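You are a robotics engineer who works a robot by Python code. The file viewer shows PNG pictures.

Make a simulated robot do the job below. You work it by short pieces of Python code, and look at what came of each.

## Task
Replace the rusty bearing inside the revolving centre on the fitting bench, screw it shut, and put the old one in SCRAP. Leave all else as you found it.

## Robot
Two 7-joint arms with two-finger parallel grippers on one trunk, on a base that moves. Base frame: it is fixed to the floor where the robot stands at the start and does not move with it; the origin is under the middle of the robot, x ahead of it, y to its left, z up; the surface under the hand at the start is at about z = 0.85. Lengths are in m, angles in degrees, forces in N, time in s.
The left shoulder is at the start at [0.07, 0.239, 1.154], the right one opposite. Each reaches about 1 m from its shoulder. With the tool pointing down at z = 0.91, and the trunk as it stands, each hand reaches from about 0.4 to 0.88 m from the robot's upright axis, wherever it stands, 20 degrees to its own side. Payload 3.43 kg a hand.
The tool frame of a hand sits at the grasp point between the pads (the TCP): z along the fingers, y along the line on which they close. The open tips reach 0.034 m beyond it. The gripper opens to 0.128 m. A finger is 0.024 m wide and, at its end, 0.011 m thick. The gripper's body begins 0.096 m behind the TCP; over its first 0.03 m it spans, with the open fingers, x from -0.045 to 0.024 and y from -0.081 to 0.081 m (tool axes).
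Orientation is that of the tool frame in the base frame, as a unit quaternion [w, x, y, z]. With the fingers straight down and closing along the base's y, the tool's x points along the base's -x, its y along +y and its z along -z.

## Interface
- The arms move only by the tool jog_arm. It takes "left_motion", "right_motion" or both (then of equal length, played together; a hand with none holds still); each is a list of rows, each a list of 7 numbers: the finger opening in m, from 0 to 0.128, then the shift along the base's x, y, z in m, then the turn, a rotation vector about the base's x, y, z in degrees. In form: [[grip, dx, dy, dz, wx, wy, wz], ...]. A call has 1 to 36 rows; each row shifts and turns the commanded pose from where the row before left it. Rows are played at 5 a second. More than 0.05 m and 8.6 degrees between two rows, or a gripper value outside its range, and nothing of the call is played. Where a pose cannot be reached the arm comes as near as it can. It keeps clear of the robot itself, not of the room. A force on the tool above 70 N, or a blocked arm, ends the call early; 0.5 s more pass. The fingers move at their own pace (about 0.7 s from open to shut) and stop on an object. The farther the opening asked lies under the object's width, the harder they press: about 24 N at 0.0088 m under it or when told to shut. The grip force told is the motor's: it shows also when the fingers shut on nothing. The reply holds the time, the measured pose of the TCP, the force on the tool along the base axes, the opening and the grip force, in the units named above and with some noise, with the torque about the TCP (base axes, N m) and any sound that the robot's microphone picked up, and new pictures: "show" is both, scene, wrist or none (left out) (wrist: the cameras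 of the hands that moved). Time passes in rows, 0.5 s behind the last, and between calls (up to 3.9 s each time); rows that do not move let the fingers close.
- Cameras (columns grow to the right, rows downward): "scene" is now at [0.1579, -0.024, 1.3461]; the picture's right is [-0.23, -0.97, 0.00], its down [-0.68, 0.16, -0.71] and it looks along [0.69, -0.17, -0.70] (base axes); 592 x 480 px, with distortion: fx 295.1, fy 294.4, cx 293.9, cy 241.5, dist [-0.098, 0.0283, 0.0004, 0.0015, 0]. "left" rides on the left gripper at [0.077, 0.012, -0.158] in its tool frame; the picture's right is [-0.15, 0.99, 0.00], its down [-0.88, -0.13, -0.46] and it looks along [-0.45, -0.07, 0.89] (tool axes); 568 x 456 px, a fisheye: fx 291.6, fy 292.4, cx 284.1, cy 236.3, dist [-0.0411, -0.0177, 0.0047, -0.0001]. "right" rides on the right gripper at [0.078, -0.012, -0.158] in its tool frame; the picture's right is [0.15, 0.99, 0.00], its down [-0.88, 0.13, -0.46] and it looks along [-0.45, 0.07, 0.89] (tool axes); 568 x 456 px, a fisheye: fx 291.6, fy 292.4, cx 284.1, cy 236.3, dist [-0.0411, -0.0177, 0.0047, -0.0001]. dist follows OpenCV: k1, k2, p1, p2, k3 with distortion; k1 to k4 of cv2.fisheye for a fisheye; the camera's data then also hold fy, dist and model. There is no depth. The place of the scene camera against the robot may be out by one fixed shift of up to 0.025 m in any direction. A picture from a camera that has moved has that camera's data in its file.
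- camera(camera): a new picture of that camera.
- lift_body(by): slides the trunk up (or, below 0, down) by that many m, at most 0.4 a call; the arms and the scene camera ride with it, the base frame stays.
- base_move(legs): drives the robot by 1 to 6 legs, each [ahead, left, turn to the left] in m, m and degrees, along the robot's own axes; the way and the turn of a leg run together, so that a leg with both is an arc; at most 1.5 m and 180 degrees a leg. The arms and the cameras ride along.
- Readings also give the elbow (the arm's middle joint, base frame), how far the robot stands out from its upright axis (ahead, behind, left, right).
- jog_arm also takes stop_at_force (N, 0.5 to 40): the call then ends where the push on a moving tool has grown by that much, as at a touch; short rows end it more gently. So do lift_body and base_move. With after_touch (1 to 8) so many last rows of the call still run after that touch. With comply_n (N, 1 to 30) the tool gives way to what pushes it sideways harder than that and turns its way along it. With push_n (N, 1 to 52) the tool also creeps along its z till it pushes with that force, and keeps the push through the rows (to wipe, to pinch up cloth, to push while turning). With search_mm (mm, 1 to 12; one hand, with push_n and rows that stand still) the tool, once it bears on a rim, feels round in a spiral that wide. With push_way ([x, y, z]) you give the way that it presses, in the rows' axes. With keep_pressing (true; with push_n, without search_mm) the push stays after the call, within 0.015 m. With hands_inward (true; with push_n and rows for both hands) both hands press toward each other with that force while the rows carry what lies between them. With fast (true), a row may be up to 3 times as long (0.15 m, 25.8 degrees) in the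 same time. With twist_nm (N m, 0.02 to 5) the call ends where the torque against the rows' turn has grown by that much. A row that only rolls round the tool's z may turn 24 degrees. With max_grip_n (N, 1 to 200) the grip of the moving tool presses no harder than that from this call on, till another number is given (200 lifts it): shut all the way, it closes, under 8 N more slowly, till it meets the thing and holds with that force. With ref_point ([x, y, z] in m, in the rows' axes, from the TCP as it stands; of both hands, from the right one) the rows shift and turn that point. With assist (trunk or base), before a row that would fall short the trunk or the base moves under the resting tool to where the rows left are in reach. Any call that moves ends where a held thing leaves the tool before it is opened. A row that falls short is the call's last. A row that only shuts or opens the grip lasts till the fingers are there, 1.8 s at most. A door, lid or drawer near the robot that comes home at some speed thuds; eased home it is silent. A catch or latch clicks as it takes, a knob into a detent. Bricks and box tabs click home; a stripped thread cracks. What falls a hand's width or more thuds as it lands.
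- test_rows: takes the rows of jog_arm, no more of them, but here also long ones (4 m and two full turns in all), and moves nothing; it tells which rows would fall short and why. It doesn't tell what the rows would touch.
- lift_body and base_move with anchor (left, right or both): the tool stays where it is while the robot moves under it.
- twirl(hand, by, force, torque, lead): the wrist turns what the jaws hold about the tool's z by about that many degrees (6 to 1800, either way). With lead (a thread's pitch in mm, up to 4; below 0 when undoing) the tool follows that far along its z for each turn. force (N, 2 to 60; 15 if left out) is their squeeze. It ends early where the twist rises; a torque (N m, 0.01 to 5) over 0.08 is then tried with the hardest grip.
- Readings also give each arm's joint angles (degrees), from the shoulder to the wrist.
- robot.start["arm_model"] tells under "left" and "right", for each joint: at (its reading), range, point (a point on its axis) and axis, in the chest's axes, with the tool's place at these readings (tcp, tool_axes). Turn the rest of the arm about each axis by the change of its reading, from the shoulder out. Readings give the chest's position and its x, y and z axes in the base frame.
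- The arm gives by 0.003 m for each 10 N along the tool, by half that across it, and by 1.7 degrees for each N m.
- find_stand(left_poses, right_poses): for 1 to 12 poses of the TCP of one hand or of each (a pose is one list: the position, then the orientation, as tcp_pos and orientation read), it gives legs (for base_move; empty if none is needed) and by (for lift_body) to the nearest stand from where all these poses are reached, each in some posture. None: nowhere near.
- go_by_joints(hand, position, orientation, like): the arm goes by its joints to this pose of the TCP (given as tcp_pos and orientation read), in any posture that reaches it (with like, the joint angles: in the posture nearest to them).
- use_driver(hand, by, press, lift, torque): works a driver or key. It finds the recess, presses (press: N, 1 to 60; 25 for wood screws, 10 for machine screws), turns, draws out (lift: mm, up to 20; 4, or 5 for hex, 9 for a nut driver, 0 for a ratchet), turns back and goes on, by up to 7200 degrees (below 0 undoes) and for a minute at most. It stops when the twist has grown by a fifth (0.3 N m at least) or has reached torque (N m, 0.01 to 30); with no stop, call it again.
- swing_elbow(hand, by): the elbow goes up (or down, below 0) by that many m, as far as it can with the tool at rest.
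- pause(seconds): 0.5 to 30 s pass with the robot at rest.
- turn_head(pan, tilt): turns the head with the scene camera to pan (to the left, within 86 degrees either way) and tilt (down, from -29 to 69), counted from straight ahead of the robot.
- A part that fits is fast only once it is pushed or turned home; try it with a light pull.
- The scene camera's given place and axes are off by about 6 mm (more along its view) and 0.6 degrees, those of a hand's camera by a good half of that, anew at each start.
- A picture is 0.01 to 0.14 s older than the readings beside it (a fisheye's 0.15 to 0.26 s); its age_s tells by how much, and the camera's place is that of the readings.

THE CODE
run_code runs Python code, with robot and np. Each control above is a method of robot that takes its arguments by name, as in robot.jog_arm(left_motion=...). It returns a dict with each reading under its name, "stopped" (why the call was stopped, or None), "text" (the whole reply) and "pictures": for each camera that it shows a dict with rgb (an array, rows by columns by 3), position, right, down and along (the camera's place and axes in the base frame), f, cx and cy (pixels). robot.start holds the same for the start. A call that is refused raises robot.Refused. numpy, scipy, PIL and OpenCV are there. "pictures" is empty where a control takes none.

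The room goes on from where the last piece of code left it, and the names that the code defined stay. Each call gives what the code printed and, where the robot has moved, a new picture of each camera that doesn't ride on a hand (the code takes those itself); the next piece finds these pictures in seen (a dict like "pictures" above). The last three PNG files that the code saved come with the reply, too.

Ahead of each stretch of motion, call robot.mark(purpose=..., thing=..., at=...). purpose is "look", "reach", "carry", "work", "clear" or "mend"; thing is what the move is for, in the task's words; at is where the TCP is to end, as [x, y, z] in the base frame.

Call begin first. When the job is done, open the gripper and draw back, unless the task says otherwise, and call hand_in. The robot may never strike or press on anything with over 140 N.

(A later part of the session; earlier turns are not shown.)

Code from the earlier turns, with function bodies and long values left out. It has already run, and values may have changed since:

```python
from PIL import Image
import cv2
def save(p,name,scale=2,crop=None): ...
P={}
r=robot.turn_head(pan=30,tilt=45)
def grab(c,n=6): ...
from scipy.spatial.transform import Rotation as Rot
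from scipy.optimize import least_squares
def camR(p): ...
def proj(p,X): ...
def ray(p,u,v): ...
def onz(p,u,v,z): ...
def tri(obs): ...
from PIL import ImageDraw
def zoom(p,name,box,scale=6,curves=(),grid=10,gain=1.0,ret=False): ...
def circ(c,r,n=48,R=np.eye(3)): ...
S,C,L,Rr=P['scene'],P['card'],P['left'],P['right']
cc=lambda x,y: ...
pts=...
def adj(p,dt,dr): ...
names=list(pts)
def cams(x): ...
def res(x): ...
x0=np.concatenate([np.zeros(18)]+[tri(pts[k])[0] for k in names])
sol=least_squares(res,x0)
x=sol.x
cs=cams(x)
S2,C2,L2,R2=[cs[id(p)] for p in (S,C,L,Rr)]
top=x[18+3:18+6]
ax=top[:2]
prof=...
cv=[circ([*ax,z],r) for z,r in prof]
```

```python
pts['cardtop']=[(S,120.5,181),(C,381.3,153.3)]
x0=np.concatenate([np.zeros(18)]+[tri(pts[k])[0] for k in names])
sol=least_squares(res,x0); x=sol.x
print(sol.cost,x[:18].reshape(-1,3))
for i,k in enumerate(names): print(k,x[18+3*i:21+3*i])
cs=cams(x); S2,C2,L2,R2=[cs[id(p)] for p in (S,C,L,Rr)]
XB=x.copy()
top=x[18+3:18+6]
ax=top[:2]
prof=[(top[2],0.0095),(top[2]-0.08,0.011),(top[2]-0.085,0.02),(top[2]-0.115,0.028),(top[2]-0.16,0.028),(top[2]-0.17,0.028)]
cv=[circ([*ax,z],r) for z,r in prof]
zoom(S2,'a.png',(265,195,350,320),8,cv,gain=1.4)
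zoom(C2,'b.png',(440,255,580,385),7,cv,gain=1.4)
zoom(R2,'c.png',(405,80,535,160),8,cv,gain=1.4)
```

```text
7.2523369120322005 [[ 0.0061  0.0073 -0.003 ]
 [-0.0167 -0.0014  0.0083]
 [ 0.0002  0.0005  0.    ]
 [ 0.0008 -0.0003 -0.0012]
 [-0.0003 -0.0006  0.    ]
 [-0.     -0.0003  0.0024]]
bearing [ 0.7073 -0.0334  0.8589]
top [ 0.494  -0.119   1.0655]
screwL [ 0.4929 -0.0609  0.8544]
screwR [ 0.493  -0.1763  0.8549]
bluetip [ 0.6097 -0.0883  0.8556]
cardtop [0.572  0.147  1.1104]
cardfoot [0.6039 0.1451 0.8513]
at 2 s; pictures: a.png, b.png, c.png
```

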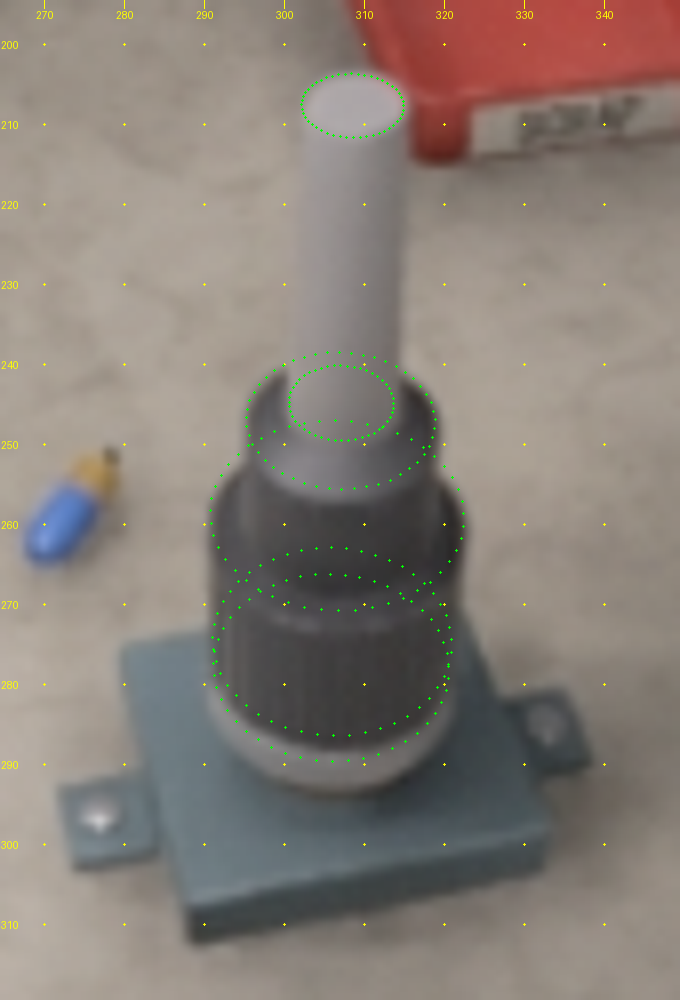

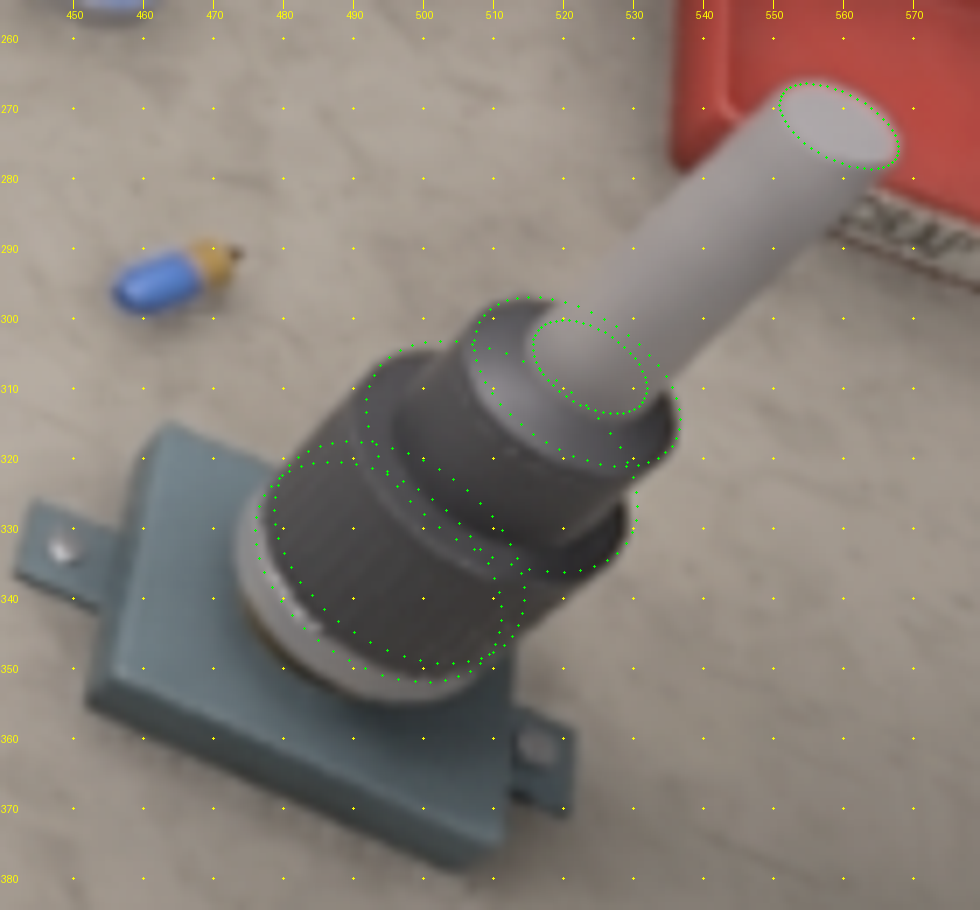

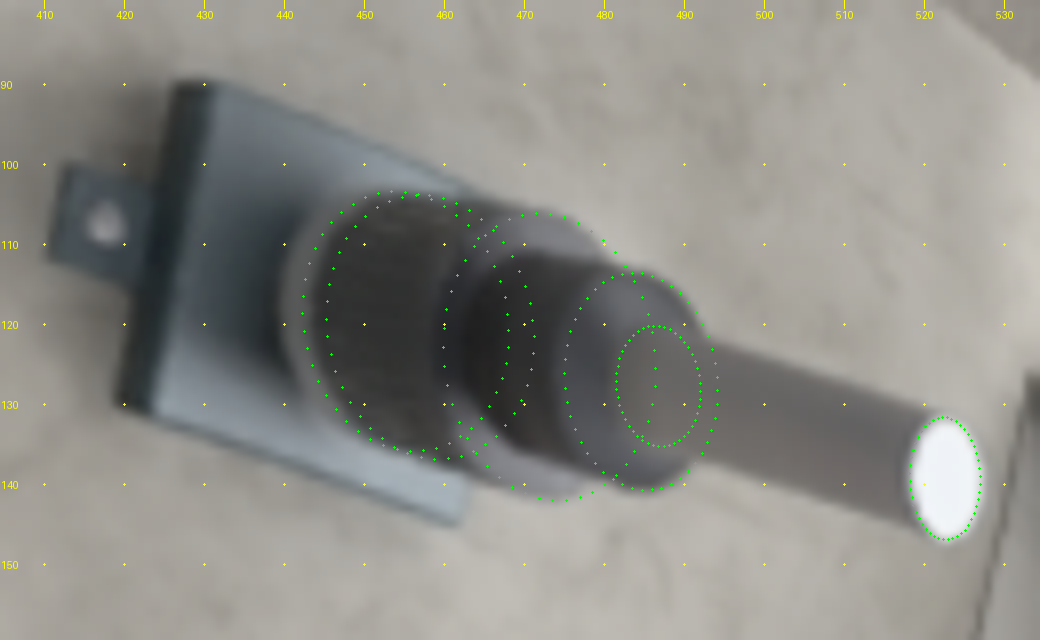

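```python
AM=robot.start['arm_model']
def fk(q,hand='right',st=None):
    st=st or robot.start
    m=AM[hand]; Rm=np.eye(3); t=np.zeros(3); ps=[]
    for i in range(7):
        p=np.array(m['point'][i]); a=np.array(m['axis'][i])
        ps.append(Rm@p+t)
        Ri=Rot.from_rotvec(a/np.linalg.norm(a)*np.radians(q[i]-m['at'][i])).as_matrix()
        t=Rm@(p-Ri@p)+t; Rm=Rm@Ri
    ps.append(Rm@np.array(m['tcp'])+t)
    Cx=np.array(st['chest axes']).T; c0=np.array(st['chest position'])
    return np.array(ps)@Cx.T+c0, Cx@Rm@np.array(m['tool_axes']).T
print(fk(robot.start['right_joint angles']))
zoom(R2,'a.png',(0,0,568,456),2,gain=2.2,grid=40)
zoom(L2,'b.png',(0,150,250,400),4,gain=2.2,grid=20)
zoom(S2,'c.png',(0,0,592,480),2,gain=2.0,grid=40)
p0=np.array(r['right_tcp_pos'])
t=robot.test_rows(right_motion=[[0.07,*(np.array([0.4935,-0.119,1.125])-p0),0,0,0],[0.07,0,0,-0.137,0,0,0]])
print(t['text'])
```

```text
(array([[ 0.0694, -0.1631,  1.1545],
       [ 0.0694, -0.2392,  1.1546],
       [ 0.1866, -0.193 ,  1.1799],
       [ 0.4684, -0.1136,  1.2526],
       [ 0.5315, -0.1913,  1.3041],
       [ 0.6036, -0.3852,  1.402 ],
       [ 0.6039, -0.3852,  1.347 ],
       [ 0.6047, -0.3852,  1.166 ]]), array([[-1.    ,  0.0001,  0.0049],
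       [ 0.0001,  1.    , -0.    ],
       [-0.0049, -0.    , -1.    ]]))
right hand would fall short: row 1, 2 (row 1: joint 2, 6 at its end (1 is at the shoulder); short by 0.279 m and 0.0 degrees; another posture of the arm reaches the last pose; with assist the robot looks for a place from which the rows are in reach)
at 2 s; pictures: scene, a.png, b.png, c.png
```

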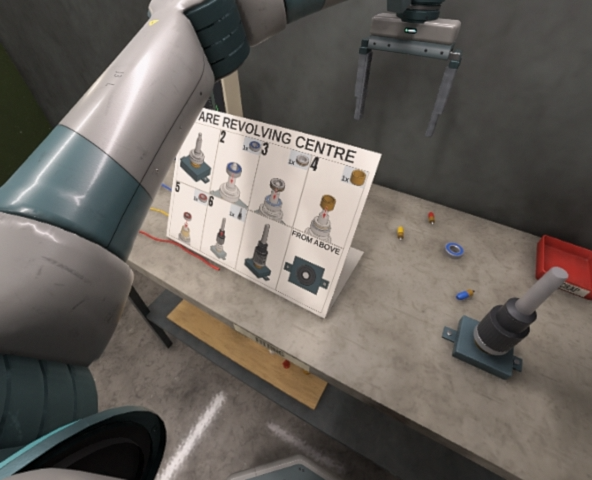

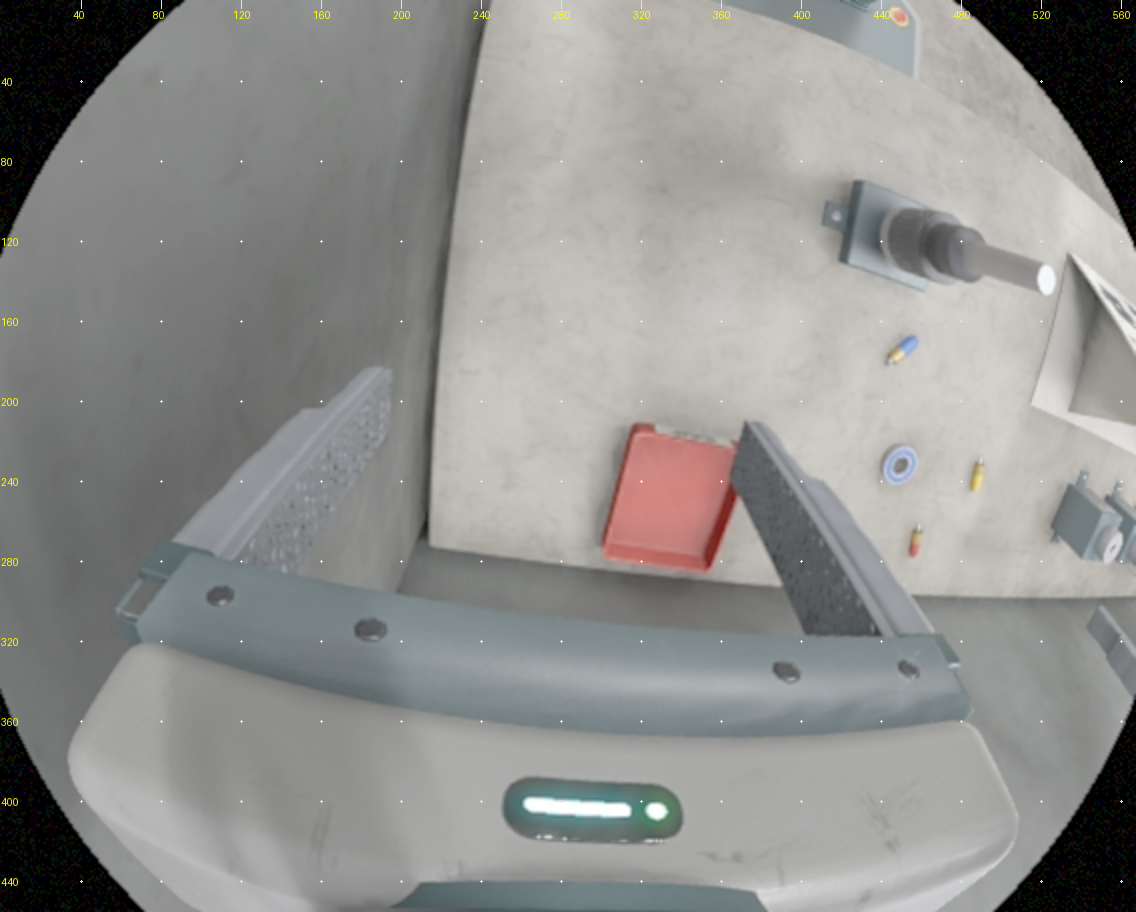

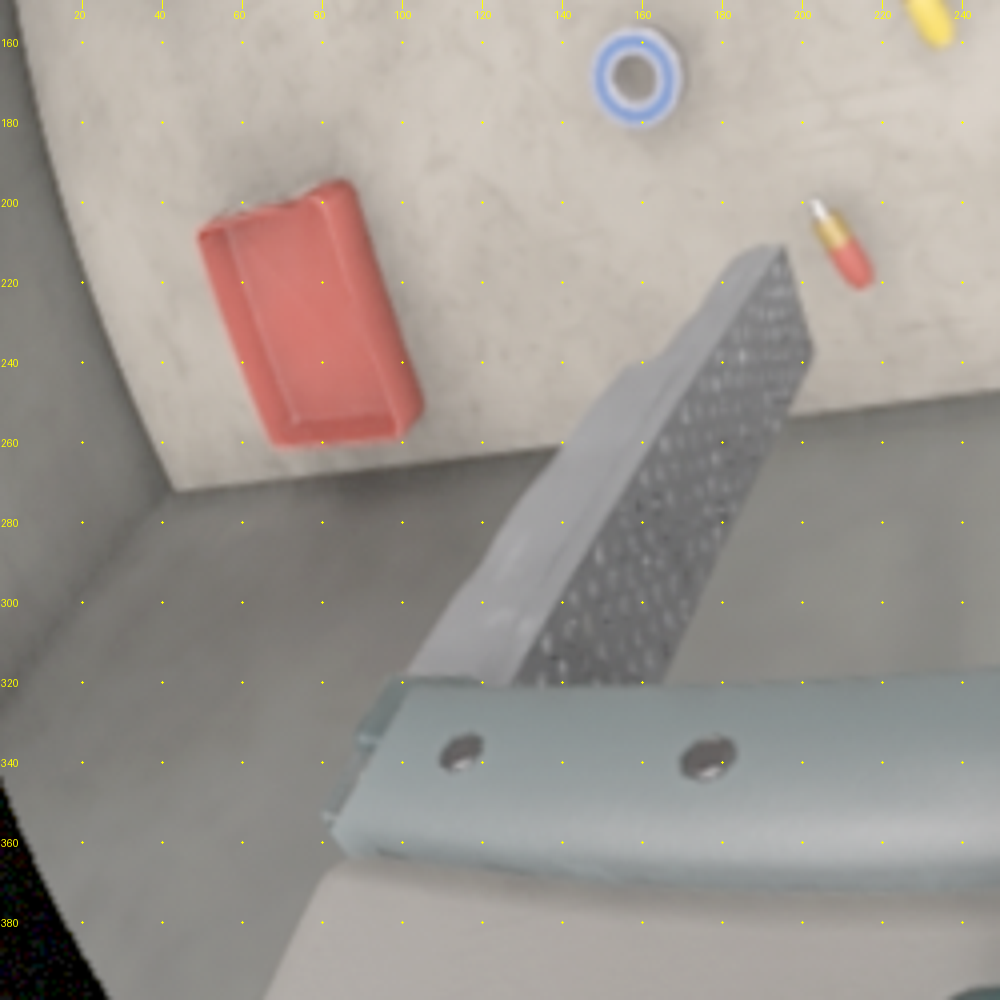

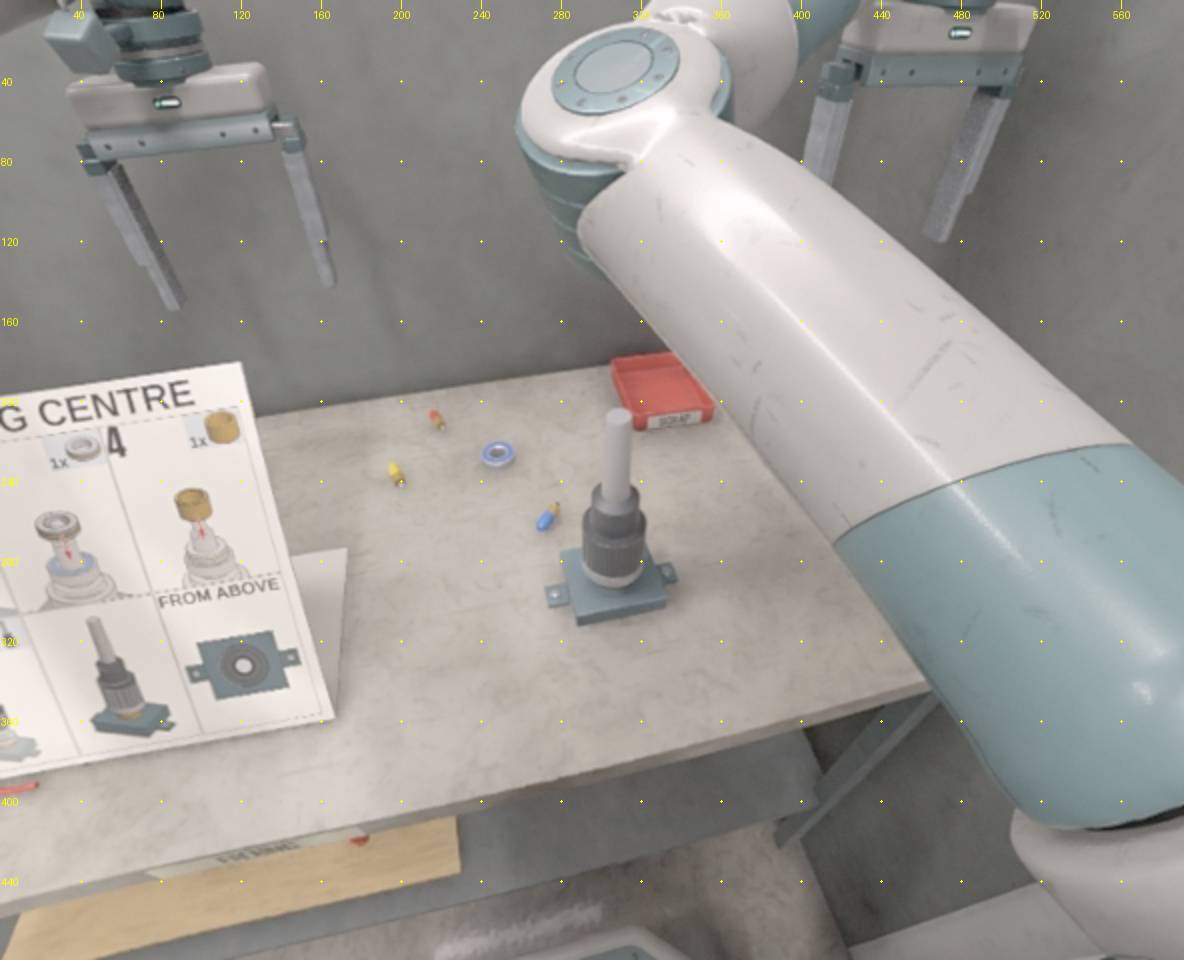

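```python
def hline(p,u,v):
    d=ray(p,u,v); return p['position'][:2],d[:2]/np.linalg.norm(d[:2])
a,da=hline(R2,199,295); b,db=hline(L2,5,320)
s=np.linalg.solve(np.array([da,-db]).T,b-a); print('wall corner',a+s[0]*da)
print('table corner',tri([(R2,214.5,272.5),(L2,43,272)]))
print('wheel1',tri([(R2,555,273),(L2,416,154)]))
print('tray corners',tri([(R2,318,212),(L2,49,208),(S2,356.5,201)]),tri([(R2,354,285),(L2,99,258),(S2,305,180)]))
print('yellow',tri([(R2,488,237),(L2,231,149)]),'red',tri([(R2,458,271),(L2,210,211)]))
for u,v in [(232,100),(225,80)]:
    print('post',[C2['position']+ray(C2,u,v)*(xx-C2['position'][0])/ray(C2,u,v)[0] for xx in (0.65,0.75,0.85)])
print([onz(L2,u,v,0.85) for u,v in [(500,122),(522,118),(497,170)]])
RD=np.diag([-1.,1,-1])
lo=np.array(AM['right']['range'])[:,0]; hi=np.array(AM['right']['range'])[:,1]
def ik(pos,Rt,q0,j2=None,st=None,hand='right'):
    def f(q):
        ps,Rm=fk(q,hand,st)
        e=list((ps[-1]-pos)*1000)+list(Rot.from_matrix(Rm@Rt.T).as_rotvec()*300)
        e.append((q[1]-j2)*1 if j2 is not None else 0)
        return e+list((q-q0)*1e-3)
    s=least_squares(f,np.clip(q0,lo+.1,hi-.1),bounds=(lo,hi)); return s.x,s.cost
for by,bz in [(0,0),(0.15,0),(0.15,0.1)]:
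    st=dict(robot.start); st['chest position']=np.array(robot.start['chest position'])+[0,by,bz]
    for z in (1.125,0.988):
        for j2 in (-10,5,20,35,50):
            q,c=ik(np.array([0.4935,-0.119,z]),RD,np.array([107,j2,-87,90,-79,100,-130.]),j2,st)
            print(by,bz,z,j2,np.round(q),round(c,1),fk(q,st=st)[0][3])
```

```text
wall corner [ 0.884 -0.505]
table corner (array([ 0.8716, -0.4877,  0.8518]), [array([-0.1,  0.4]), array([ 0. , -0.3])])
wheel1 (array([0.7204, 0.3369, 0.9506]), [array([-0.,  0.]), array([ 0. , -0.1])])
tray corners (array([ 0.7105, -0.3149,  0.8772]), [array([-0.2,  3.4]), array([-0.5, -1.6]), array([0.2, 0.9])]) (array([ 0.8408, -0.2148,  0.878 ]), [array([0.3, 0. ]), array([ 0.7, -0.6]), array([ 0.6, -0.6])])
yellow (array([0.7023, 0.091 , 0.8531]), [array([ 0., -0.]), array([-0. ,  0.1])]) red (array([0.7947, 0.0367, 0.8576]), [array([ 0., -0.]), array([-0. ,  0.1])])
post [array([0.65  , 0.5018, 1.1056]), array([0.75  , 0.5906, 1.0582]), array([0.85  , 0.6795, 1.0108])]
post [array([0.65  , 0.5133, 1.1458]), array([0.75  , 0.6044, 1.1065]), array([0.85  , 0.6955, 1.0672])]
[array([0.6842, 0.5814, 0.85  ]), array([0.67  , 0.6547, 0.85  ]), array([0.7798, 0.575 , 0.85  ])]
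0 0 1.125 -10 [ 96.  28. -63. 112. -73. 115. -91.] 731.0 [ 0.458  -0.4136  1.2114]
0 0 1.125 5 [ 96.  28. -63. 112. -73. 115. -91.] 273.5 [ 0.4571 -0.4157  1.2108]
0 0 1.125 20 [ 96.  28. -63. 112. -73. 115. -91.] 36.5 [ 0.4562 -0.4178  1.2102]
0 0 1.125 35 [ 116.   33.  -90.  112.  -64.   95. -100.] 2.4 [ 0.4089 -0.4442  1.3198]
0 0 1.125 50 [ 116.   33.  -90.  113.  -64.   94. -100.] 144.0 [ 0.4075 -0.447   1.3193]
0 0 0.988 -10 [ 141.   11. -147.  120.  -47.   41. -119.] 234.4 [ 0.357  -0.3045  1.467 ]
0 0 0.988 5 [ 141.   12. -147.  120.  -47.   41. -119.] 24.6 [ 0.357  -0.3098  1.4659]
0 0 0.988 20 [ 77.  29. -61. 120. -89. 115. -92.] 40.3 [ 0.4517 -0.4212  1.0816]
0 0 0.988 35 [ 99.  34. -90. 120. -81.  91. -94.] 0.4 [ 0.4375 -0.4524  1.2148]
0 0 0.988 50 [ 99.  35. -90. 120. -81.  90. -94.] 122.8 [ 0.4358 -0.4555  1.2146]
0.15 0 1.125 -10 [ 154.   34. -147.  114.  -46.   68. -136.] 1005.3 [ 0.2526 -0.3134  1.472 ]
0.15 0 1.125 5 [ 154.   35. -147.  114.  -46.   68. -136.] 454.7 [ 0.2509 -0.3174  1.4701]
0.15 0 1.125 20 [ 154.   35. -147.  115.  -47.   68. -136.] 119.8 [ 0.2492 -0.3214  1.4682]
0.15 0 1.125 35 [ 155.   36. -147.  115.  -47.   68. -136.] 0.3 [ 0.2475 -0.3253  1.4662]
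0.15 0 1.125 50 [ 131.   50. -110.  115.  -62.   91. -119.] 0.0 [ 0.3033 -0.3977  1.3409]
0.15 0 0.988 -10 [ 140.   36. -147.  122.  -64.   56. -122.] 1128.1 [ 0.3211 -0.3285  1.4076]
0.15 0 0.988 5 [  73.   48.  -55.  122.  -88.  115. -109.] 949.8 [ 0.3665 -0.3908  1.0809]
0.15 0 0.988 20 [ 140.   38. -147.  123.  -65.   56. -123.] 167.0 [ 0.3162 -0.3378  1.4034]
0.15 0 0.988 35 [  72.   49.  -54.  123.  -88.  115. -109.] 96.2 [ 0.3633 -0.3939  1.0807]
0.15 0 0.988 50 [  74.   50.  -57.  123.  -87.  113. -109.] 0.0 [ 0.3596 -0.3998  1.0919]
0.15 0.1 1.125 -10 [ 144.   36. -147.  121.  -59.   59. -126.] 1106.4 [ 0.3016 -0.3259  1.5278]
0.15 0.1 1.125 5 [  79.   48.  -57.  121.  -83.  115. -108.] 963.2 [ 0.3721 -0.3917  1.216 ]
0.15 0.1 1.125 20 [  79.   49.  -57.  121.  -83.  115. -108.] 421.6 [ 0.3704 -0.3933  1.2156]
0.15 0.1 1.125 35 [  79.   49.  -57.  121.  -83.  115. -108.] 100.6 [ 0.3688 -0.3949  1.2153]
0.15 0.1 1.125 50 [  81.   50.  -59.  121.  -82.  113. -109.] 0.0 [ 0.3649 -0.3995  1.2229]
0.15 0.1 0.988 -10 [ 126.   37. -147.  123.  -80.   50. -112.] 1141.2 [ 0.3714 -0.3299  1.4429]
0.15 0.1 0.988 5 [ 126.   37. -147.  123.  -80.   50. -113.] 550.1 [ 0.3685 -0.3347  1.4413]
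0.15 0.1 0.988 20 [ 126.   38. -147.  123.  -80.   50. -113.] 172.4 [ 0.3656 -0.3395  1.4397]
0.15 0.1 0.988 35 [ 127.   39. -147.  124.  -80.   50. -113.] 7.9 [ 0.3625 -0.3442  1.438 ]
0.15 0.1 0.988 50 [ 112.   50. -124.  124.  -88.   68. -111.] 0.0 [ 0.3513 -0.4     1.3468]
at 2 s; pictures: none, as the robot has not moved
```

```python
def ik3(pos,Rt,q0,j3,st=None,hand='right'):
    def f(q):
        ps,Rm=fk(q,hand,st)
        e=list((ps[-1]-pos)*1000)+list(Rot.from_matrix(Rm@Rt.T).as_rotvec()*300)
        e.append((q[2]-j3)*1)
        return e
    s=least_squares(f,q0); return s.x,s.cost
q0=np.array(robot.start['right_joint angles'],float)
T={'above':[0.4935,-0.119,1.125],'neck':[0.4935,-0.119,0.988],'low':[0.4935,-0.119,0.93],'new':[0.707,-0.033,0.886],'tray':[0.76,-0.26,0.9],'lay':[0.52,-0.28,0.886]}
for by,bz in [(0.2,0),(0.25,0),(0.3,0),(0.25,0.1)]:
    st=dict(robot.start); st['chest position']=np.array(robot.start['chest position'])+[0,by,bz]
    for k,pos in T.items():
        for j3 in (90,135):
            q,c=ik3(np.array(pos),RD,q0,j3,st)
            print(by,bz,k,np.round(q),round(c,1),fk(q,st=st)[0][3])
print(robot.find_stand(right_poses=[[*p,0,0,1,0] for p in T.values()]))
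```

```text
0.2 0 above [116. -38.  90. 114.  65.  96. 103.] 0.0 [0.3908 0.1993 1.311 ]
0.2 0 above [148. -27. 135. 114.  45.  66. 124.] 0.0 [0.2977 0.1316 1.476 ]
0.2 0 neck [ 99. -40.  90. 122.  81.  91.  98.] 0.0 [0.4151 0.2097 1.2112]
0.2 0 neck [133. -28. 135. 122.  64.  56. 109.] 0.0 [0.3706 0.1404 1.4028]
0.2 0 low [ 92. -40.  90. 123.  88.  90.  97.] 0.0 [0.4188 0.2108 1.164 ]
0.2 0 low [125. -28. 135. 123.  74.  53. 103.] 0.0 [0.4004 0.1413 1.3608]
0.2 0 new [ 87. -34.  90.  78.  92.  88. 136.] 0.0 [0.4411 0.1755 1.1356]
0.2 0 new [110. -26. 135.  78.  61.  61. 143.] 0.0 [0.4484 0.1273 1.2696]
0.2 0 tray [ 88.  -4.  90.  49.  91.  89. 135.] 0.0 [ 0.4989 -0.0453  1.1431]
0.2 0 tray [104.   3. 135.  49.  47.  69. 143.] 0.0 [ 0.4889 -0.0845  1.236 ]
0.2 0 lay [ 86. -17.  90. 107.  94.  90.  90.] 0.0 [0.4872 0.0566 1.1244]
0.2 0 lay [121.  -3. 135. 107.  64.  44. 100.] 0.0 [ 0.4505 -0.043   1.353 ]
0.25 0 above [116. -32.  90. 112.  64.  94.  99.] 0.0 [0.4131 0.2071 1.3219]
0.25 0 above [148. -19. 135. 112.  40.  63. 123.] 0.0 [0.3055 0.1288 1.4936]
0.25 0 neck [ 99. -33.  90. 120.  81.  91.  93.] 0.0 [0.4424 0.2152 1.2157]
0.25 0 neck [134. -20. 135. 119.  60.  51. 108.] 0.0 [0.3836 0.1329 1.421 ]
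0.25 0 low [ 92. -33.  90. 120.  88.  90.  92.] 0.0 [0.4468 0.2159 1.1648]
0.25 0 low [126. -20. 135. 120.  70.  49. 100.] 0.0 [0.4157 0.1331 1.3775]
0.25 0 new [ 87. -30.  90.  78.  92.  88. 132.] 0.0 [0.4573 0.1946 1.1348]
0.25 0 new [110. -21. 135.  78.  60.  60. 139.] 0.0 [0.4608 0.1421 1.2738]
0.25 0 tray [ 88.   4.  90.  40.  91.  89. 136.] 0.0 [ 0.4945 -0.0507  1.1432]
0.25 0 tray [102.   9. 135.  40.  45.  72. 143.] 0.0 [ 0.4844 -0.0816  1.2168]
0.25 0 lay [ 86. -11.  90. 102.  94.  90.  89.] 0.0 [0.4955 0.0573 1.1238]
0.25 0 lay [121.   5. 135. 102.  57.  43. 101.] 0.0 [ 0.4454 -0.0461  1.3546]
0.3 0 above [116. -25.  90. 109.  64.  93.  96.] 0.0 [0.431  0.212  1.3306]
0.3 0 above [149. -12. 135. 109.  34.  60. 124.] 0.0 [0.3088 0.1246 1.5056]
0.3 0 neck [ 99. -26.  90. 116.  81.  90.  90.] 0.0 [0.4641 0.2179 1.2192]
0.3 0 neck [134. -12. 135. 116.  54.  48. 107.] 0.0 [0.3891 0.1241 1.4346]
0.3 0 low [ 92. -26.  90. 117.  88.  90.  89.] 0.0 [0.469  0.2183 1.1654]
0.3 0 low [127. -12. 135. 117.  65.  46.  99.] 0.0 [0.4228 0.1236 1.3907]
0.3 0 new [ 87. -25.  90.  76.  92.  88. 129.] 0.0 [0.4719 0.2098 1.134 ]
0.3 0 new [110. -16. 135.  76.  58.  60. 136.] 0.0 [0.4709 0.1538 1.276 ]
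0.3 0 tray [ 88.  14.  90.  24.  91.  89. 141.] 0.0 [ 0.4767 -0.0755  1.1437]
0.3 0 tray [ 97.  17. 135.  24.  44.  79. 146.] 0.0 [ 0.471  -0.09    1.1795]
0.3 0 lay [86. -4. 90. 96. 94. 90. 88.] 0.0 [0.498  0.0574 1.1236]
0.3 0 lay [121.  11. 135.  96.  50.  44. 104.] 0.0 [ 0.4364 -0.0457  1.3511]
0.25 0.1 above [104. -33.  90. 118.  76.  91.  94.] 0.0 [0.4366 0.214  1.3467]
0.25 0.1 above [138. -20. 135. 118.  54.  54. 112.] 0.0 [0.3619 0.1325 1.5448]
0.25 0.1 neck [ 86. -33.  90. 120.  94.  90.  93.] 0.0 [0.4461 0.2158 1.2274]
0.25 0.1 neck [120. -20. 135. 120.  77.  48.  96.] 0.0 [0.4362 0.1331 1.442 ]
0.25 0.1 low [ 78. -33.  90. 119. 102.  89.  94.] 0.0 [0.4397 0.2147 1.1773]
0.25 0.1 low [112. -20. 135. 119.  87.  48.  90.] 0.0 [0.4588 0.1328 1.3891]
0.25 0.1 new [ 78. -28.  90.  74.  98.  82. 134.] 0.0 [0.454  0.185  1.1746]
0.25 0.1 new [100. -20. 135.  74.  65.  55. 138.] 0.0 [0.4778 0.1341 1.306 ]
0.25 0.1 tray [ 80.   6.  90.  34.  96.  83. 139.] 0.0 [ 0.4857 -0.068   1.1831]
0.25 0.1 tray [ 92.  11. 135.  34.  49.  68. 144.] 0.0 [ 0.4863 -0.0924  1.2425]
0.25 0.1 lay [ 74. -10.  90.  99. 106.  90.  92.] 0.0 [0.4794 0.0555 1.134 ]
0.25 0.1 lay [107.   4. 135.  99.  74.  43.  92.] 0.0 [ 0.4823 -0.0432  1.3605]
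{'stopped': None, 'text': 'legs: [[0.075, 0.0, 0.0]]\nby: 0.0', 'legs': [[0.075, 0.0, 0.0]], 'by': 0.0, 'pictures': {}}
at 2 s; pictures: scene
```

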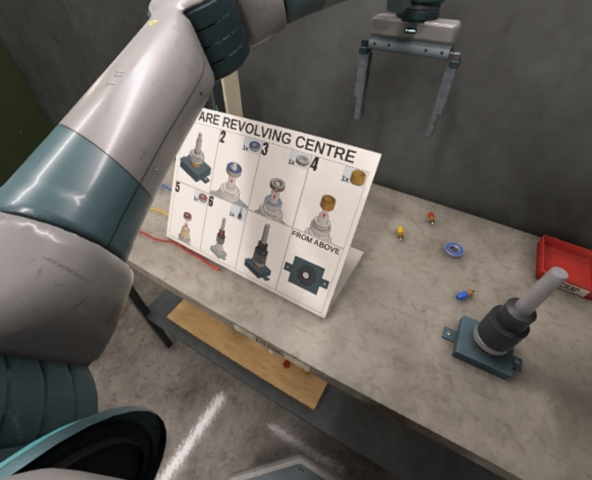

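```python
qo=np.array([107,30,-100,100,-70,90,-110.])
for by,bz,zt in [(0.18,0.0,1.16),(0.18,0.15,1.14),(0.18,0.15,1.25)]:
    st=dict(robot.start); st['chest position']=np.array(robot.start['chest position'])+[0,by,bz]
    q1,c=ik3(np.array([0.4935,-0.119,zt]),RD,qo,-95,st)
    print(by,bz,np.round(q1))
    a=fk(q0,st=st)[0][-1]; b=fk(q1,st=st)[0][-1]
    for s in np.linspace(0,1,9):
        ps,Rm=fk(q0+(q1-q0)*s,st=st)
        u=np.clip((ps[-1]-a)@(b-a)/((b-a)@(b-a)),0,1)
        print('  ',ps[3],ps[5],ps[-1],round(np.linalg.norm(ps[-1]-a-u*(b-a)),3))
for k,p in T.items(): print(k,robot.find_stand(right_poses=[[*p,0,0,1,0]])['text'].replace('\n',' '))
zoom(L2,'b.png',(350,0,568,240),4,gain=1.5,grid=20)
zoom(C2,'c.png',(150,20,300,150),6,gain=1.8,grid=20)
```

```text
0.18 0.0 [ 123.   54.  -95.  111.  -63.  103. -120.]
   [0.4684 0.0664 1.2526] [ 0.6036 -0.2052  1.402 ] [ 0.6047 -0.2052  1.166 ] 0.0
   [0.4742 0.0039 1.2841] [ 0.5021 -0.2364  1.5203] [ 0.4671 -0.3112  1.2992] 0.216
   [ 0.4697 -0.0567  1.3108] [ 0.4042 -0.2159  1.6019] [ 0.3079 -0.3102  1.4081] 0.364
   [ 0.4571 -0.1153  1.3311] [ 0.3365 -0.1606  1.6437] [ 0.1897 -0.2191  1.4684] 0.444
   [ 0.4382 -0.1723  1.3438] [ 0.3136 -0.0953  1.6486] [ 0.1553 -0.0902  1.4737] 0.462
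   [ 0.4137 -0.2282  1.3482] [ 0.3352 -0.0456  1.6218] [0.2083 0.0135 1.4317] 0.416
   [ 0.3836 -0.283   1.3437] [ 0.3874 -0.0303  1.5684] [0.3153 0.0458 1.357 ] 0.313
   [ 0.3476 -0.3359  1.3298] [ 0.4481 -0.0569  1.4923] [ 0.4251 -0.0054  1.2631] 0.168
   [ 0.3051 -0.3849  1.3061] [ 0.4936 -0.1189  1.396 ] [ 0.4935 -0.119   1.16  ] 0.0
0.18 0.15 [ 103.   58.  -95.  122.  -81.   92. -116.]
   [0.4684 0.0664 1.4026] [ 0.6036 -0.2052  1.552 ] [ 0.6047 -0.2052  1.316 ] 0.0
   [ 0.48   -0.0003  1.4165] [ 0.508  -0.2437  1.6497] [ 0.4564 -0.3195  1.4322] 0.22
   [ 0.4817 -0.0653  1.4255] [ 0.4226 -0.2256  1.7174] [ 0.2965 -0.3096  1.5365] 0.393
   [ 0.4749 -0.1281  1.4289] [ 0.3713 -0.1694  1.7481] [ 0.1945 -0.1999  1.5948] 0.496
   [ 0.4606 -0.1889  1.4263] [ 0.3641 -0.1025  1.7387] [ 0.1878 -0.057   1.5885] 0.517
   [ 0.4385 -0.2478  1.4176] [ 0.3949 -0.052   1.6899] [0.2646 0.0459 1.5192] 0.457
   [ 0.4079 -0.3047  1.4033] [ 0.444  -0.037   1.6067] [0.3758 0.0646 1.4049] 0.334
   [ 0.3675 -0.3583  1.384 ] [ 0.4849 -0.0624  1.498 ] [ 0.4645 -0.0015  1.2709] 0.173
   [ 0.3162 -0.4064  1.3607] [ 0.4936 -0.1189  1.376 ] [ 0.4935 -0.119   1.14  ] 0.0
0.18 0.15 [ 117.   56.  -95.  116.  -69.   99. -118.]
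   [0.4684 0.0664 1.4026] [ 0.6036 -0.2052  1.552 ] [ 0.6047 -0.2052  1.316 ] 0.0
   [0.4763 0.0019 1.4285] [ 0.5027 -0.2399  1.6634] [ 0.4627 -0.3149  1.4432] 0.22
   [ 0.4739 -0.0608  1.4496] [ 0.4077 -0.2206  1.7401] [ 0.3021 -0.3114  1.5496] 0.392
   [ 0.4633 -0.1214  1.4645] [ 0.3445 -0.165   1.7781] [ 0.1883 -0.2143  1.6082] 0.48
   [ 0.4461 -0.1802  1.4722] [ 0.3267 -0.099   1.778 ] [ 0.1626 -0.0807  1.6093] 0.49
   [ 0.4225 -0.2376  1.4723] [ 0.3518 -0.0488  1.7438] [0.2239 0.0227 1.5588] 0.434
   [ 0.3923 -0.2934  1.4642] [ 0.404  -0.0336  1.6803] [0.3333 0.0506 1.4714] 0.322
   [ 0.3548 -0.3467  1.4479] [ 0.4593 -0.0595  1.5925] [ 0.4373 -0.0051  1.3639] 0.171
   [ 0.3093 -0.3954  1.4232] [ 0.4936 -0.1189  1.486 ] [ 0.4935 -0.119   1.25  ] 0.0
above legs: [] by: 0.0
neck legs: [] by: 0.0
low legs: [] by: 0.0
new legs: [[0.075, 0.0, 0.0]] by: 0.0
tray legs: [[0.075, 0.0, 0.0]] by: 0.0
lay legs: [] by: 0.0
at 2 s; pictures: scene, b.png, c.png
```

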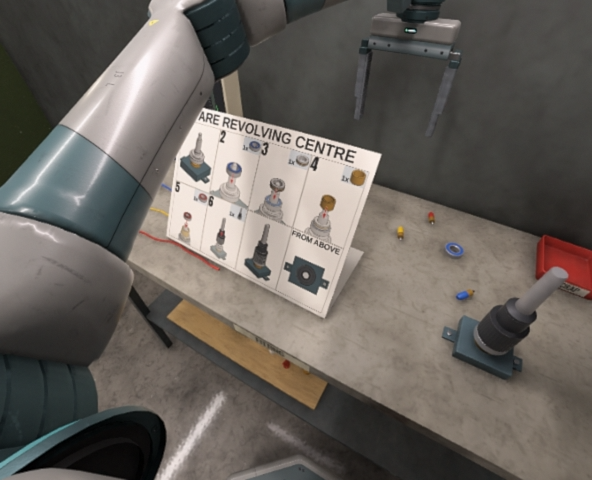

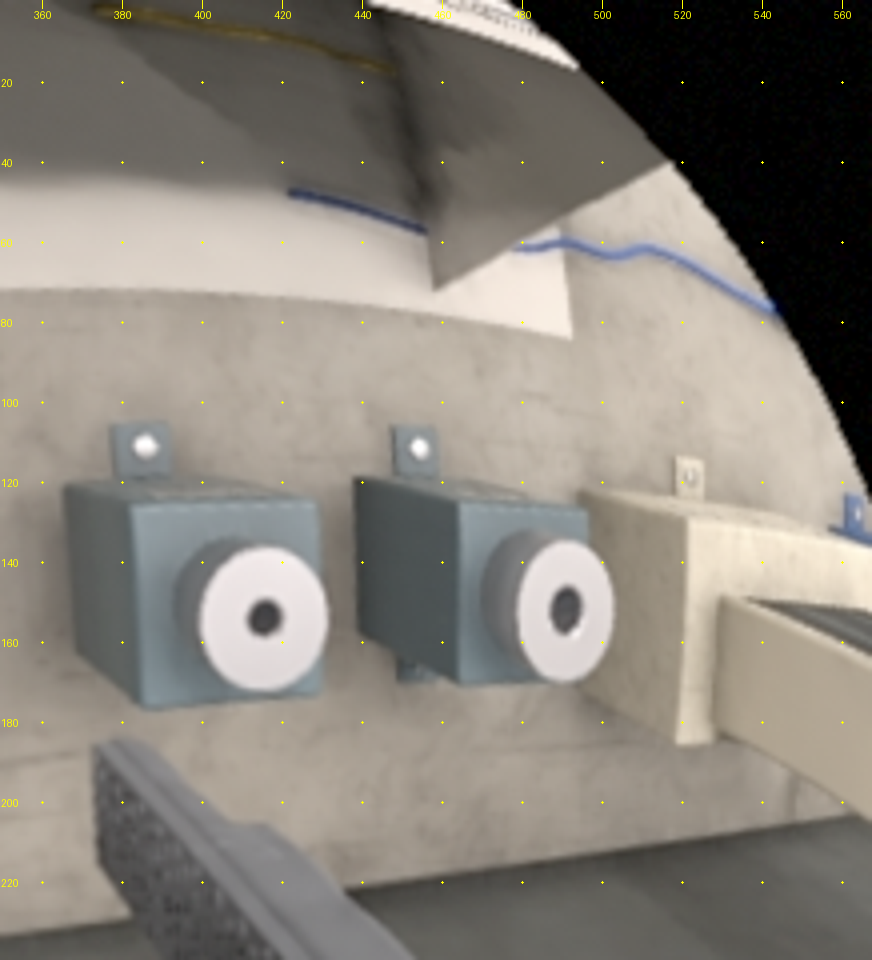

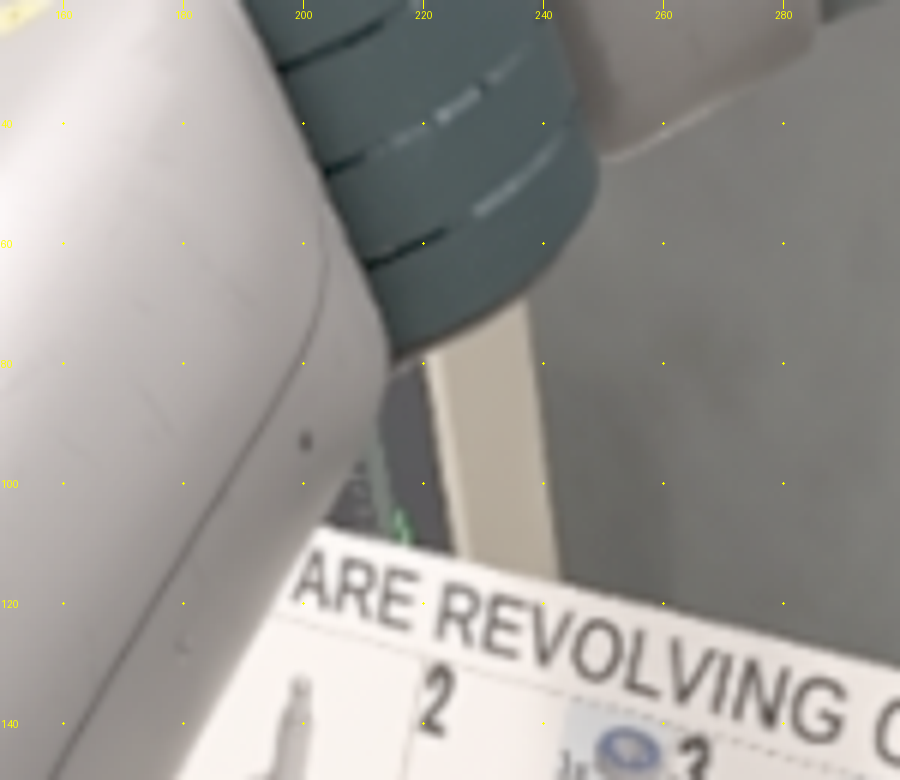

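```python
robot.mark(purpose="look", thing="room above the fitting bench", at=list(r['right_tcp_pos']))
r=robot.turn_head(pan=12,tilt=0)
print(r['head pan, tilt'])
```

```text
[11.9, 0.1]
at 3 s; pictures: scene
```

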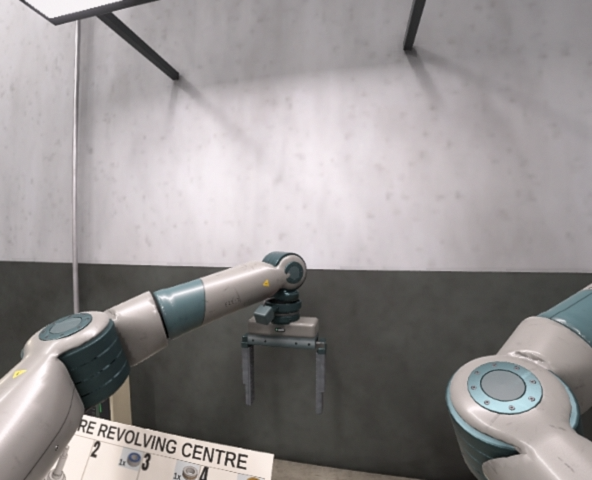

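```python
U=seen['scene']
for u,v in [(408,48),(177,77)]:
    d=ray(U,u,v); print(U['position']+d*(0.884-U['position'][0])/d[0])
print(onz(U,50,24,1.92))
st=dict(robot.start); st['chest position']=np.array(robot.start['chest position'])+[0,0.25,0.12]
def legdev(qa,qb,n=9):
    out=[];a=fk(qa,st=st)[0][-1]; b=fk(qb,st=st)[0][-1]
    for s in np.linspace(0,1,n):
        ps,Rm=fk(qa+(qb-qa)*s,st=st)
        u=np.clip((ps[-1]-a)@(b-a)/((b-a)@(b-a)),0,1)
        out.append((ps,Rm,np.linalg.norm(ps[-1]-a-u*(b-a)),min(a[2],b[2])-ps[-1][2]))
    return out
q1,c=ik3(np.array([0.4935,-0.119,1.16]),RD,qo,-100,st); print(q1)
from scipy.optimize import minimize
def cost(qm):
    o=legdev(q0,qm,7)+legdev(qm,q1,7); c=0
    for i,(ps,Rm,dev,sink) in enumerate(o):
        if i: c+=np.linalg.norm(ps[-1]-o[i-1][0][-1])+np.linalg.norm(ps[5]-o[i-1][0][5])+0.1*Rot.from_matrix(Rm@o[i-1][1].T).magnitude()
        c+=200*(max(0,dev-0.14)**2+max(0,sink-0.02)**2+max(0,1.29-ps[3][2])**2+max(0,ps[-1][0]-0.76)**2+max(0,ps[5][0]-0.76)**2)
    return c
s=minimize(cost,np.array([90,15,-10,60,0,105,0.]),bounds=list(zip(lo+7,hi-7)),method='Powell',options=dict(xtol=0.5,ftol=1e-3))
qm=s.x; print(np.round(qm),s.fun)
for ps,Rm,dev,sink in legdev(q0,qm,6)+legdev(qm,q1,6): print(ps[3],ps[5],ps[-1],Rm[:,2],round(dev,3),round(sink,3))
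```

```text
[ 0.884  -0.1011  1.8928]
[0.884  0.5104 1.8948]
[0.6539 0.6833 1.92  ]
[ 113.7906   64.9616 -100.      117.4115  -75.7928   95.7286 -127.7304]
[ 87.  54. -38.  71.  34. 108. -36.] 2.414862015813982
[0.4684 0.1364 1.3726] [ 0.6036 -0.1352  1.522 ] [ 0.6047 -0.1352  1.286 ] [ 0.0049 -0.     -1.    ] 0.0 0.0
[0.489  0.0316 1.3647] [ 0.5506 -0.2043  1.5991] [ 0.5094 -0.2858  1.3815] [-0.1746 -0.3455 -0.9221] 0.118 -0.096
[ 0.4846 -0.071   1.3491] [ 0.5196 -0.228   1.6466] [ 0.3964 -0.3482  1.4851] [-0.5221 -0.5094 -0.6841] 0.153 -0.199
[ 0.4568 -0.1669  1.3288] [ 0.5269 -0.2356  1.6525] [ 0.3236 -0.3282  1.5762] [-0.8614 -0.3922 -0.323 ] 0.123 -0.29
[ 0.4072 -0.2528  1.307 ] [ 0.5607 -0.2621  1.6082] [ 0.3253 -0.2682  1.6234] [-0.9976 -0.0256  0.0645] 0.081 -0.337
[ 0.3368 -0.3253  1.2872] [ 0.5858 -0.3301  1.5159] [ 0.3902 -0.2268  1.5983] [-0.8285  0.4379  0.3491] 0.0 -0.312
[ 0.3368 -0.3253  1.2872] [ 0.5858 -0.3301  1.5159] [ 0.3902 -0.2268  1.5983] [-0.8285  0.4379  0.3491] 0.0 -0.438
[ 0.3262 -0.3322  1.3066] [ 0.5769 -0.2685  1.5245] [ 0.4094 -0.1029  1.5387] [-0.7093  0.7024  0.0604] 0.106 -0.379
[ 0.3133 -0.3396  1.3232] [ 0.5645 -0.2146  1.5119] [ 0.4327 -0.0347  1.4345] [-0.558   0.7623 -0.328 ] 0.147 -0.275
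[ 0.2985 -0.3474  1.3367] [ 0.5475 -0.1713  1.4828] [ 0.4559 -0.0265  1.3205] [-0.3873  0.6139 -0.6879] 0.128 -0.16
[ 0.282  -0.3555  1.3471] [ 0.5243 -0.1397  1.4423] [ 0.4765 -0.063   1.2243] [-0.2022  0.3254 -0.9237] 0.07 -0.064
[ 0.2642 -0.3638  1.3543] [ 0.4936 -0.1189  1.396 ] [ 0.4935 -0.119   1.16  ] [-0.      0.     -1.0001] 0.0 0.0
at 3 s; pictures: none, as the robot has not moved
```

```python
qA=q1.copy(); qmA=qm.copy()
for zt in (1.16,1.22):
    q1,c=ik3(np.array([0.4935,-0.119,zt]),RD,np.array([113,65,-100,117,104,-96,52.]),-100,st); print(q1)
    for ps,Rm,dev,sink in legdev(q0,q1,7): print(ps[3],ps[5],ps[-1],Rm[:,2],round(dev,3),round(sink,3))
    s=minimize(cost,np.array([80,15,-10,90,90,0,80.]),bounds=list(zip(lo+7,hi-7)),method='L-BFGS-B',options=dict(eps=0.05,maxiter=80))
    qm=s.x; print(np.round(qm),s.fun)
    for ps,Rm,dev,sink in legdev(q0,qm,6)+legdev(qm,q1,6): print(ps[3],ps[5],ps[-1],Rm[:,2],round(dev,3),round(sink,3))
```

```text
[ 113.8042   64.9812 -100.      117.4283  104.2122  -95.7396   52.2747]
[0.4684 0.1364 1.3726] [ 0.6036 -0.1352  1.522 ] [ 0.6047 -0.1352  1.286 ] [ 0.0049 -0.     -1.    ] 0.0 -0.126
[0.4784 0.0397 1.403 ] [ 0.4652 -0.1779  1.6615] [ 0.492  -0.38    1.5426] [ 0.1133 -0.8564 -0.5037] 0.372 -0.383
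[ 0.4677 -0.0532  1.4225] [ 0.3609 -0.1273  1.7346] [ 0.2767 -0.3214  1.8394] [-0.3567 -0.8222  0.4437] 0.67 -0.679
[ 0.4406 -0.1414  1.4284] [ 0.3393 -0.0453  1.7364] [ 0.2349 -0.0078  1.9447] [-0.4424  0.1588  0.8827] 0.766 -0.785
[ 0.3984 -0.2247  1.4192] [ 0.3925 -0.0009  1.6726] [0.4292 0.2123 1.7669] [0.1556 0.9035 0.3994] 0.619 -0.607
[ 0.3399 -0.3008  1.3943] [ 0.4658 -0.0306  1.554 ] [0.5904 0.1256 1.4284] [ 0.5277  0.6621 -0.5322] 0.298 -0.268
[ 0.264  -0.3639  1.3543] [ 0.4935 -0.119   1.396 ] [ 0.4935 -0.119   1.16  ] [-0.      0.     -1.0001] 0.0 -0.0
[ 99. -11. -16.  26.  55.  75.  88.] 3.379976772598942
[0.4684 0.1364 1.3726] [ 0.6036 -0.1352  1.522 ] [ 0.6047 -0.1352  1.286 ] [ 0.0049 -0.     -1.    ] 0.0 0.0
[0.4703 0.1259 1.3776] [ 0.6253 -0.0694  1.6061] [ 0.6246 -0.1822  1.3988] [-0.0027 -0.4781 -0.8783] 0.088 -0.113
[0.4718 0.1176 1.3807] [0.649  0.0163 1.6503] [ 0.6403 -0.1832  1.5244] [-0.0371 -0.8451 -0.5334] 0.14 -0.238
[0.4734 0.1108 1.3813] [0.6801 0.1015 1.6489] [ 0.6608 -0.1335  1.6373] [-0.0817 -0.9955 -0.0488] 0.142 -0.351
[0.4754 0.105  1.3792] [0.7188 0.165  1.6062] [ 0.696  -0.0452  1.7111] [-0.0964 -0.8906  0.4445] 0.092 -0.425
[0.4779 0.0993 1.3743] [0.7607 0.1902 1.5359] [0.7518 0.0536 1.7282] [-0.0377 -0.5789  0.8146] 0.0 -0.442
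[0.4779 0.0993 1.3743] [0.7607 0.1902 1.5359] [0.7518 0.0536 1.7282] [-0.0377 -0.5789  0.8146] 0.0 -0.568
[ 0.4822 -0.0047  1.3928] [0.7102 0.0892 1.6242] [0.7408 0.0591 1.8563] [ 0.1296 -0.1277  0.9834] 0.129 -0.696
[ 0.4615 -0.1093  1.4029] [0.6508 0.0326 1.6446] [0.7484 0.134  1.834 ] [0.4135 0.4299 0.8027] 0.133 -0.674
[ 0.4164 -0.2086  1.4015] [ 0.6052 -0.011   1.6007] [0.7701 0.154  1.6365] [0.6983 0.6996 0.1516] 0.129 -0.476
[ 0.3491 -0.2958  1.3858] [ 0.5614 -0.0635  1.5097] [0.7046 0.047  1.3582] [ 0.6068  0.4684 -0.6422] 0.141 -0.198
[ 0.264  -0.3639  1.3543] [ 0.4935 -0.119   1.396 ] [ 0.4935 -0.119   1.16  ] [-0.      0.     -1.0001] 0.0 0.0
[ 120.8078   63.0196 -100.      113.7054  109.8268 -100.4605   51.282 ]
[0.4684 0.1364 1.3726] [ 0.6036 -0.1352  1.522 ] [ 0.6047 -0.1352  1.286 ] [ 0.0049 -0.     -1.    ] 0.0 -0.066
[0.4756 0.0422 1.4112] [ 0.4618 -0.1745  1.6705] [ 0.4957 -0.3783  1.5563] [ 0.1434 -0.8635 -0.4837] 0.38 -0.336
[ 0.462  -0.0483  1.4388] [ 0.3502 -0.1236  1.749 ] [ 0.2704 -0.3161  1.8598] [-0.3382 -0.8157  0.4694] 0.688 -0.64
[ 0.4329 -0.1345  1.4517] [ 0.3207 -0.0421  1.7571] [0.2136 0.0012 1.9629] [-0.4536  0.1838  0.8721] 0.794 -0.743
[ 0.3903 -0.2165  1.4477] [0.37   0.0023 1.7047] [0.4027 0.2194 1.7915] [0.1384 0.9196 0.3678] 0.65 -0.572
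[ 0.3341 -0.2923  1.4252] [ 0.4488 -0.0275  1.6016] [0.572  0.1273 1.4729] [ 0.5218  0.6559 -0.5455] 0.324 -0.253
[ 0.2637 -0.3565  1.384 ] [ 0.4935 -0.119   1.456 ] [ 0.4935 -0.119   1.22  ] [-0.      0.     -1.0001] 0.0 0.0
[108.  -4. -19.  16.  54.  68.  91.] 3.3001211723008272
[0.4684 0.1364 1.3726] [ 0.6036 -0.1352  1.522 ] [ 0.6047 -0.1352  1.286 ] [ 0.0049 -0.     -1.    ] 0.0 0.0
[0.4694 0.1168 1.3903] [ 0.6216 -0.0743  1.6241] [ 0.6252 -0.1957  1.4218] [ 0.0155 -0.5143 -0.8575] 0.091 -0.136
[0.4689 0.0993 1.4057] [0.642  0.005  1.6805] [ 0.6353 -0.2041  1.5711] [-0.0284 -0.8858 -0.4633] 0.139 -0.285
[0.4677 0.0834 1.4185] [0.6742 0.076  1.6861] [ 0.651  -0.1584  1.7011] [-0.0986 -0.9932  0.0633] 0.134 -0.415
[0.4665 0.0683 1.4282] [0.7178 0.1127 1.6501] [ 0.6892 -0.0813  1.7814] [-0.1213 -0.822   0.5565] 0.082 -0.495
[0.4658 0.0531 1.4349] [0.7623 0.0978 1.5914] [ 0.7561 -0.0157  1.7982] [-0.0261 -0.4807  0.8766] 0.0 -0.512
[0.4658 0.0531 1.4349] [0.7623 0.0978 1.5914] [ 0.7561 -0.0157  1.7982] [-0.0261 -0.4807  0.8766] 0.0 -0.578
[ 0.4591 -0.0392  1.4485] [0.6965 0.0105 1.6842] [ 0.7421 -0.0157  1.9143] [ 0.1932 -0.1108  0.9749] 0.117 -0.694
[ 0.4342 -0.1308  1.452 ] [ 0.6294 -0.0295  1.7089] [0.7489 0.0572 1.893 ] [0.5066 0.3675 0.78  ] 0.12 -0.673
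[ 0.392  -0.2174  1.4433] [ 0.5834 -0.0525  1.6681] [0.7652 0.0939 1.703 ] [0.7701 0.6207 0.1477] 0.13 -0.483
[ 0.3342 -0.2943  1.4208] [ 0.5472 -0.0825  1.5762] [0.6969 0.0204 1.4256] [ 0.6343  0.4365 -0.6382] 0.137 -0.206
[ 0.2637 -0.3565  1.384 ] [ 0.4935 -0.119   1.456 ] [ 0.4935 -0.119   1.22  ] [-0.      0.     -1.0001] 0.0 -0.0
at 3 s; pictures: none, as the robot has not moved
```

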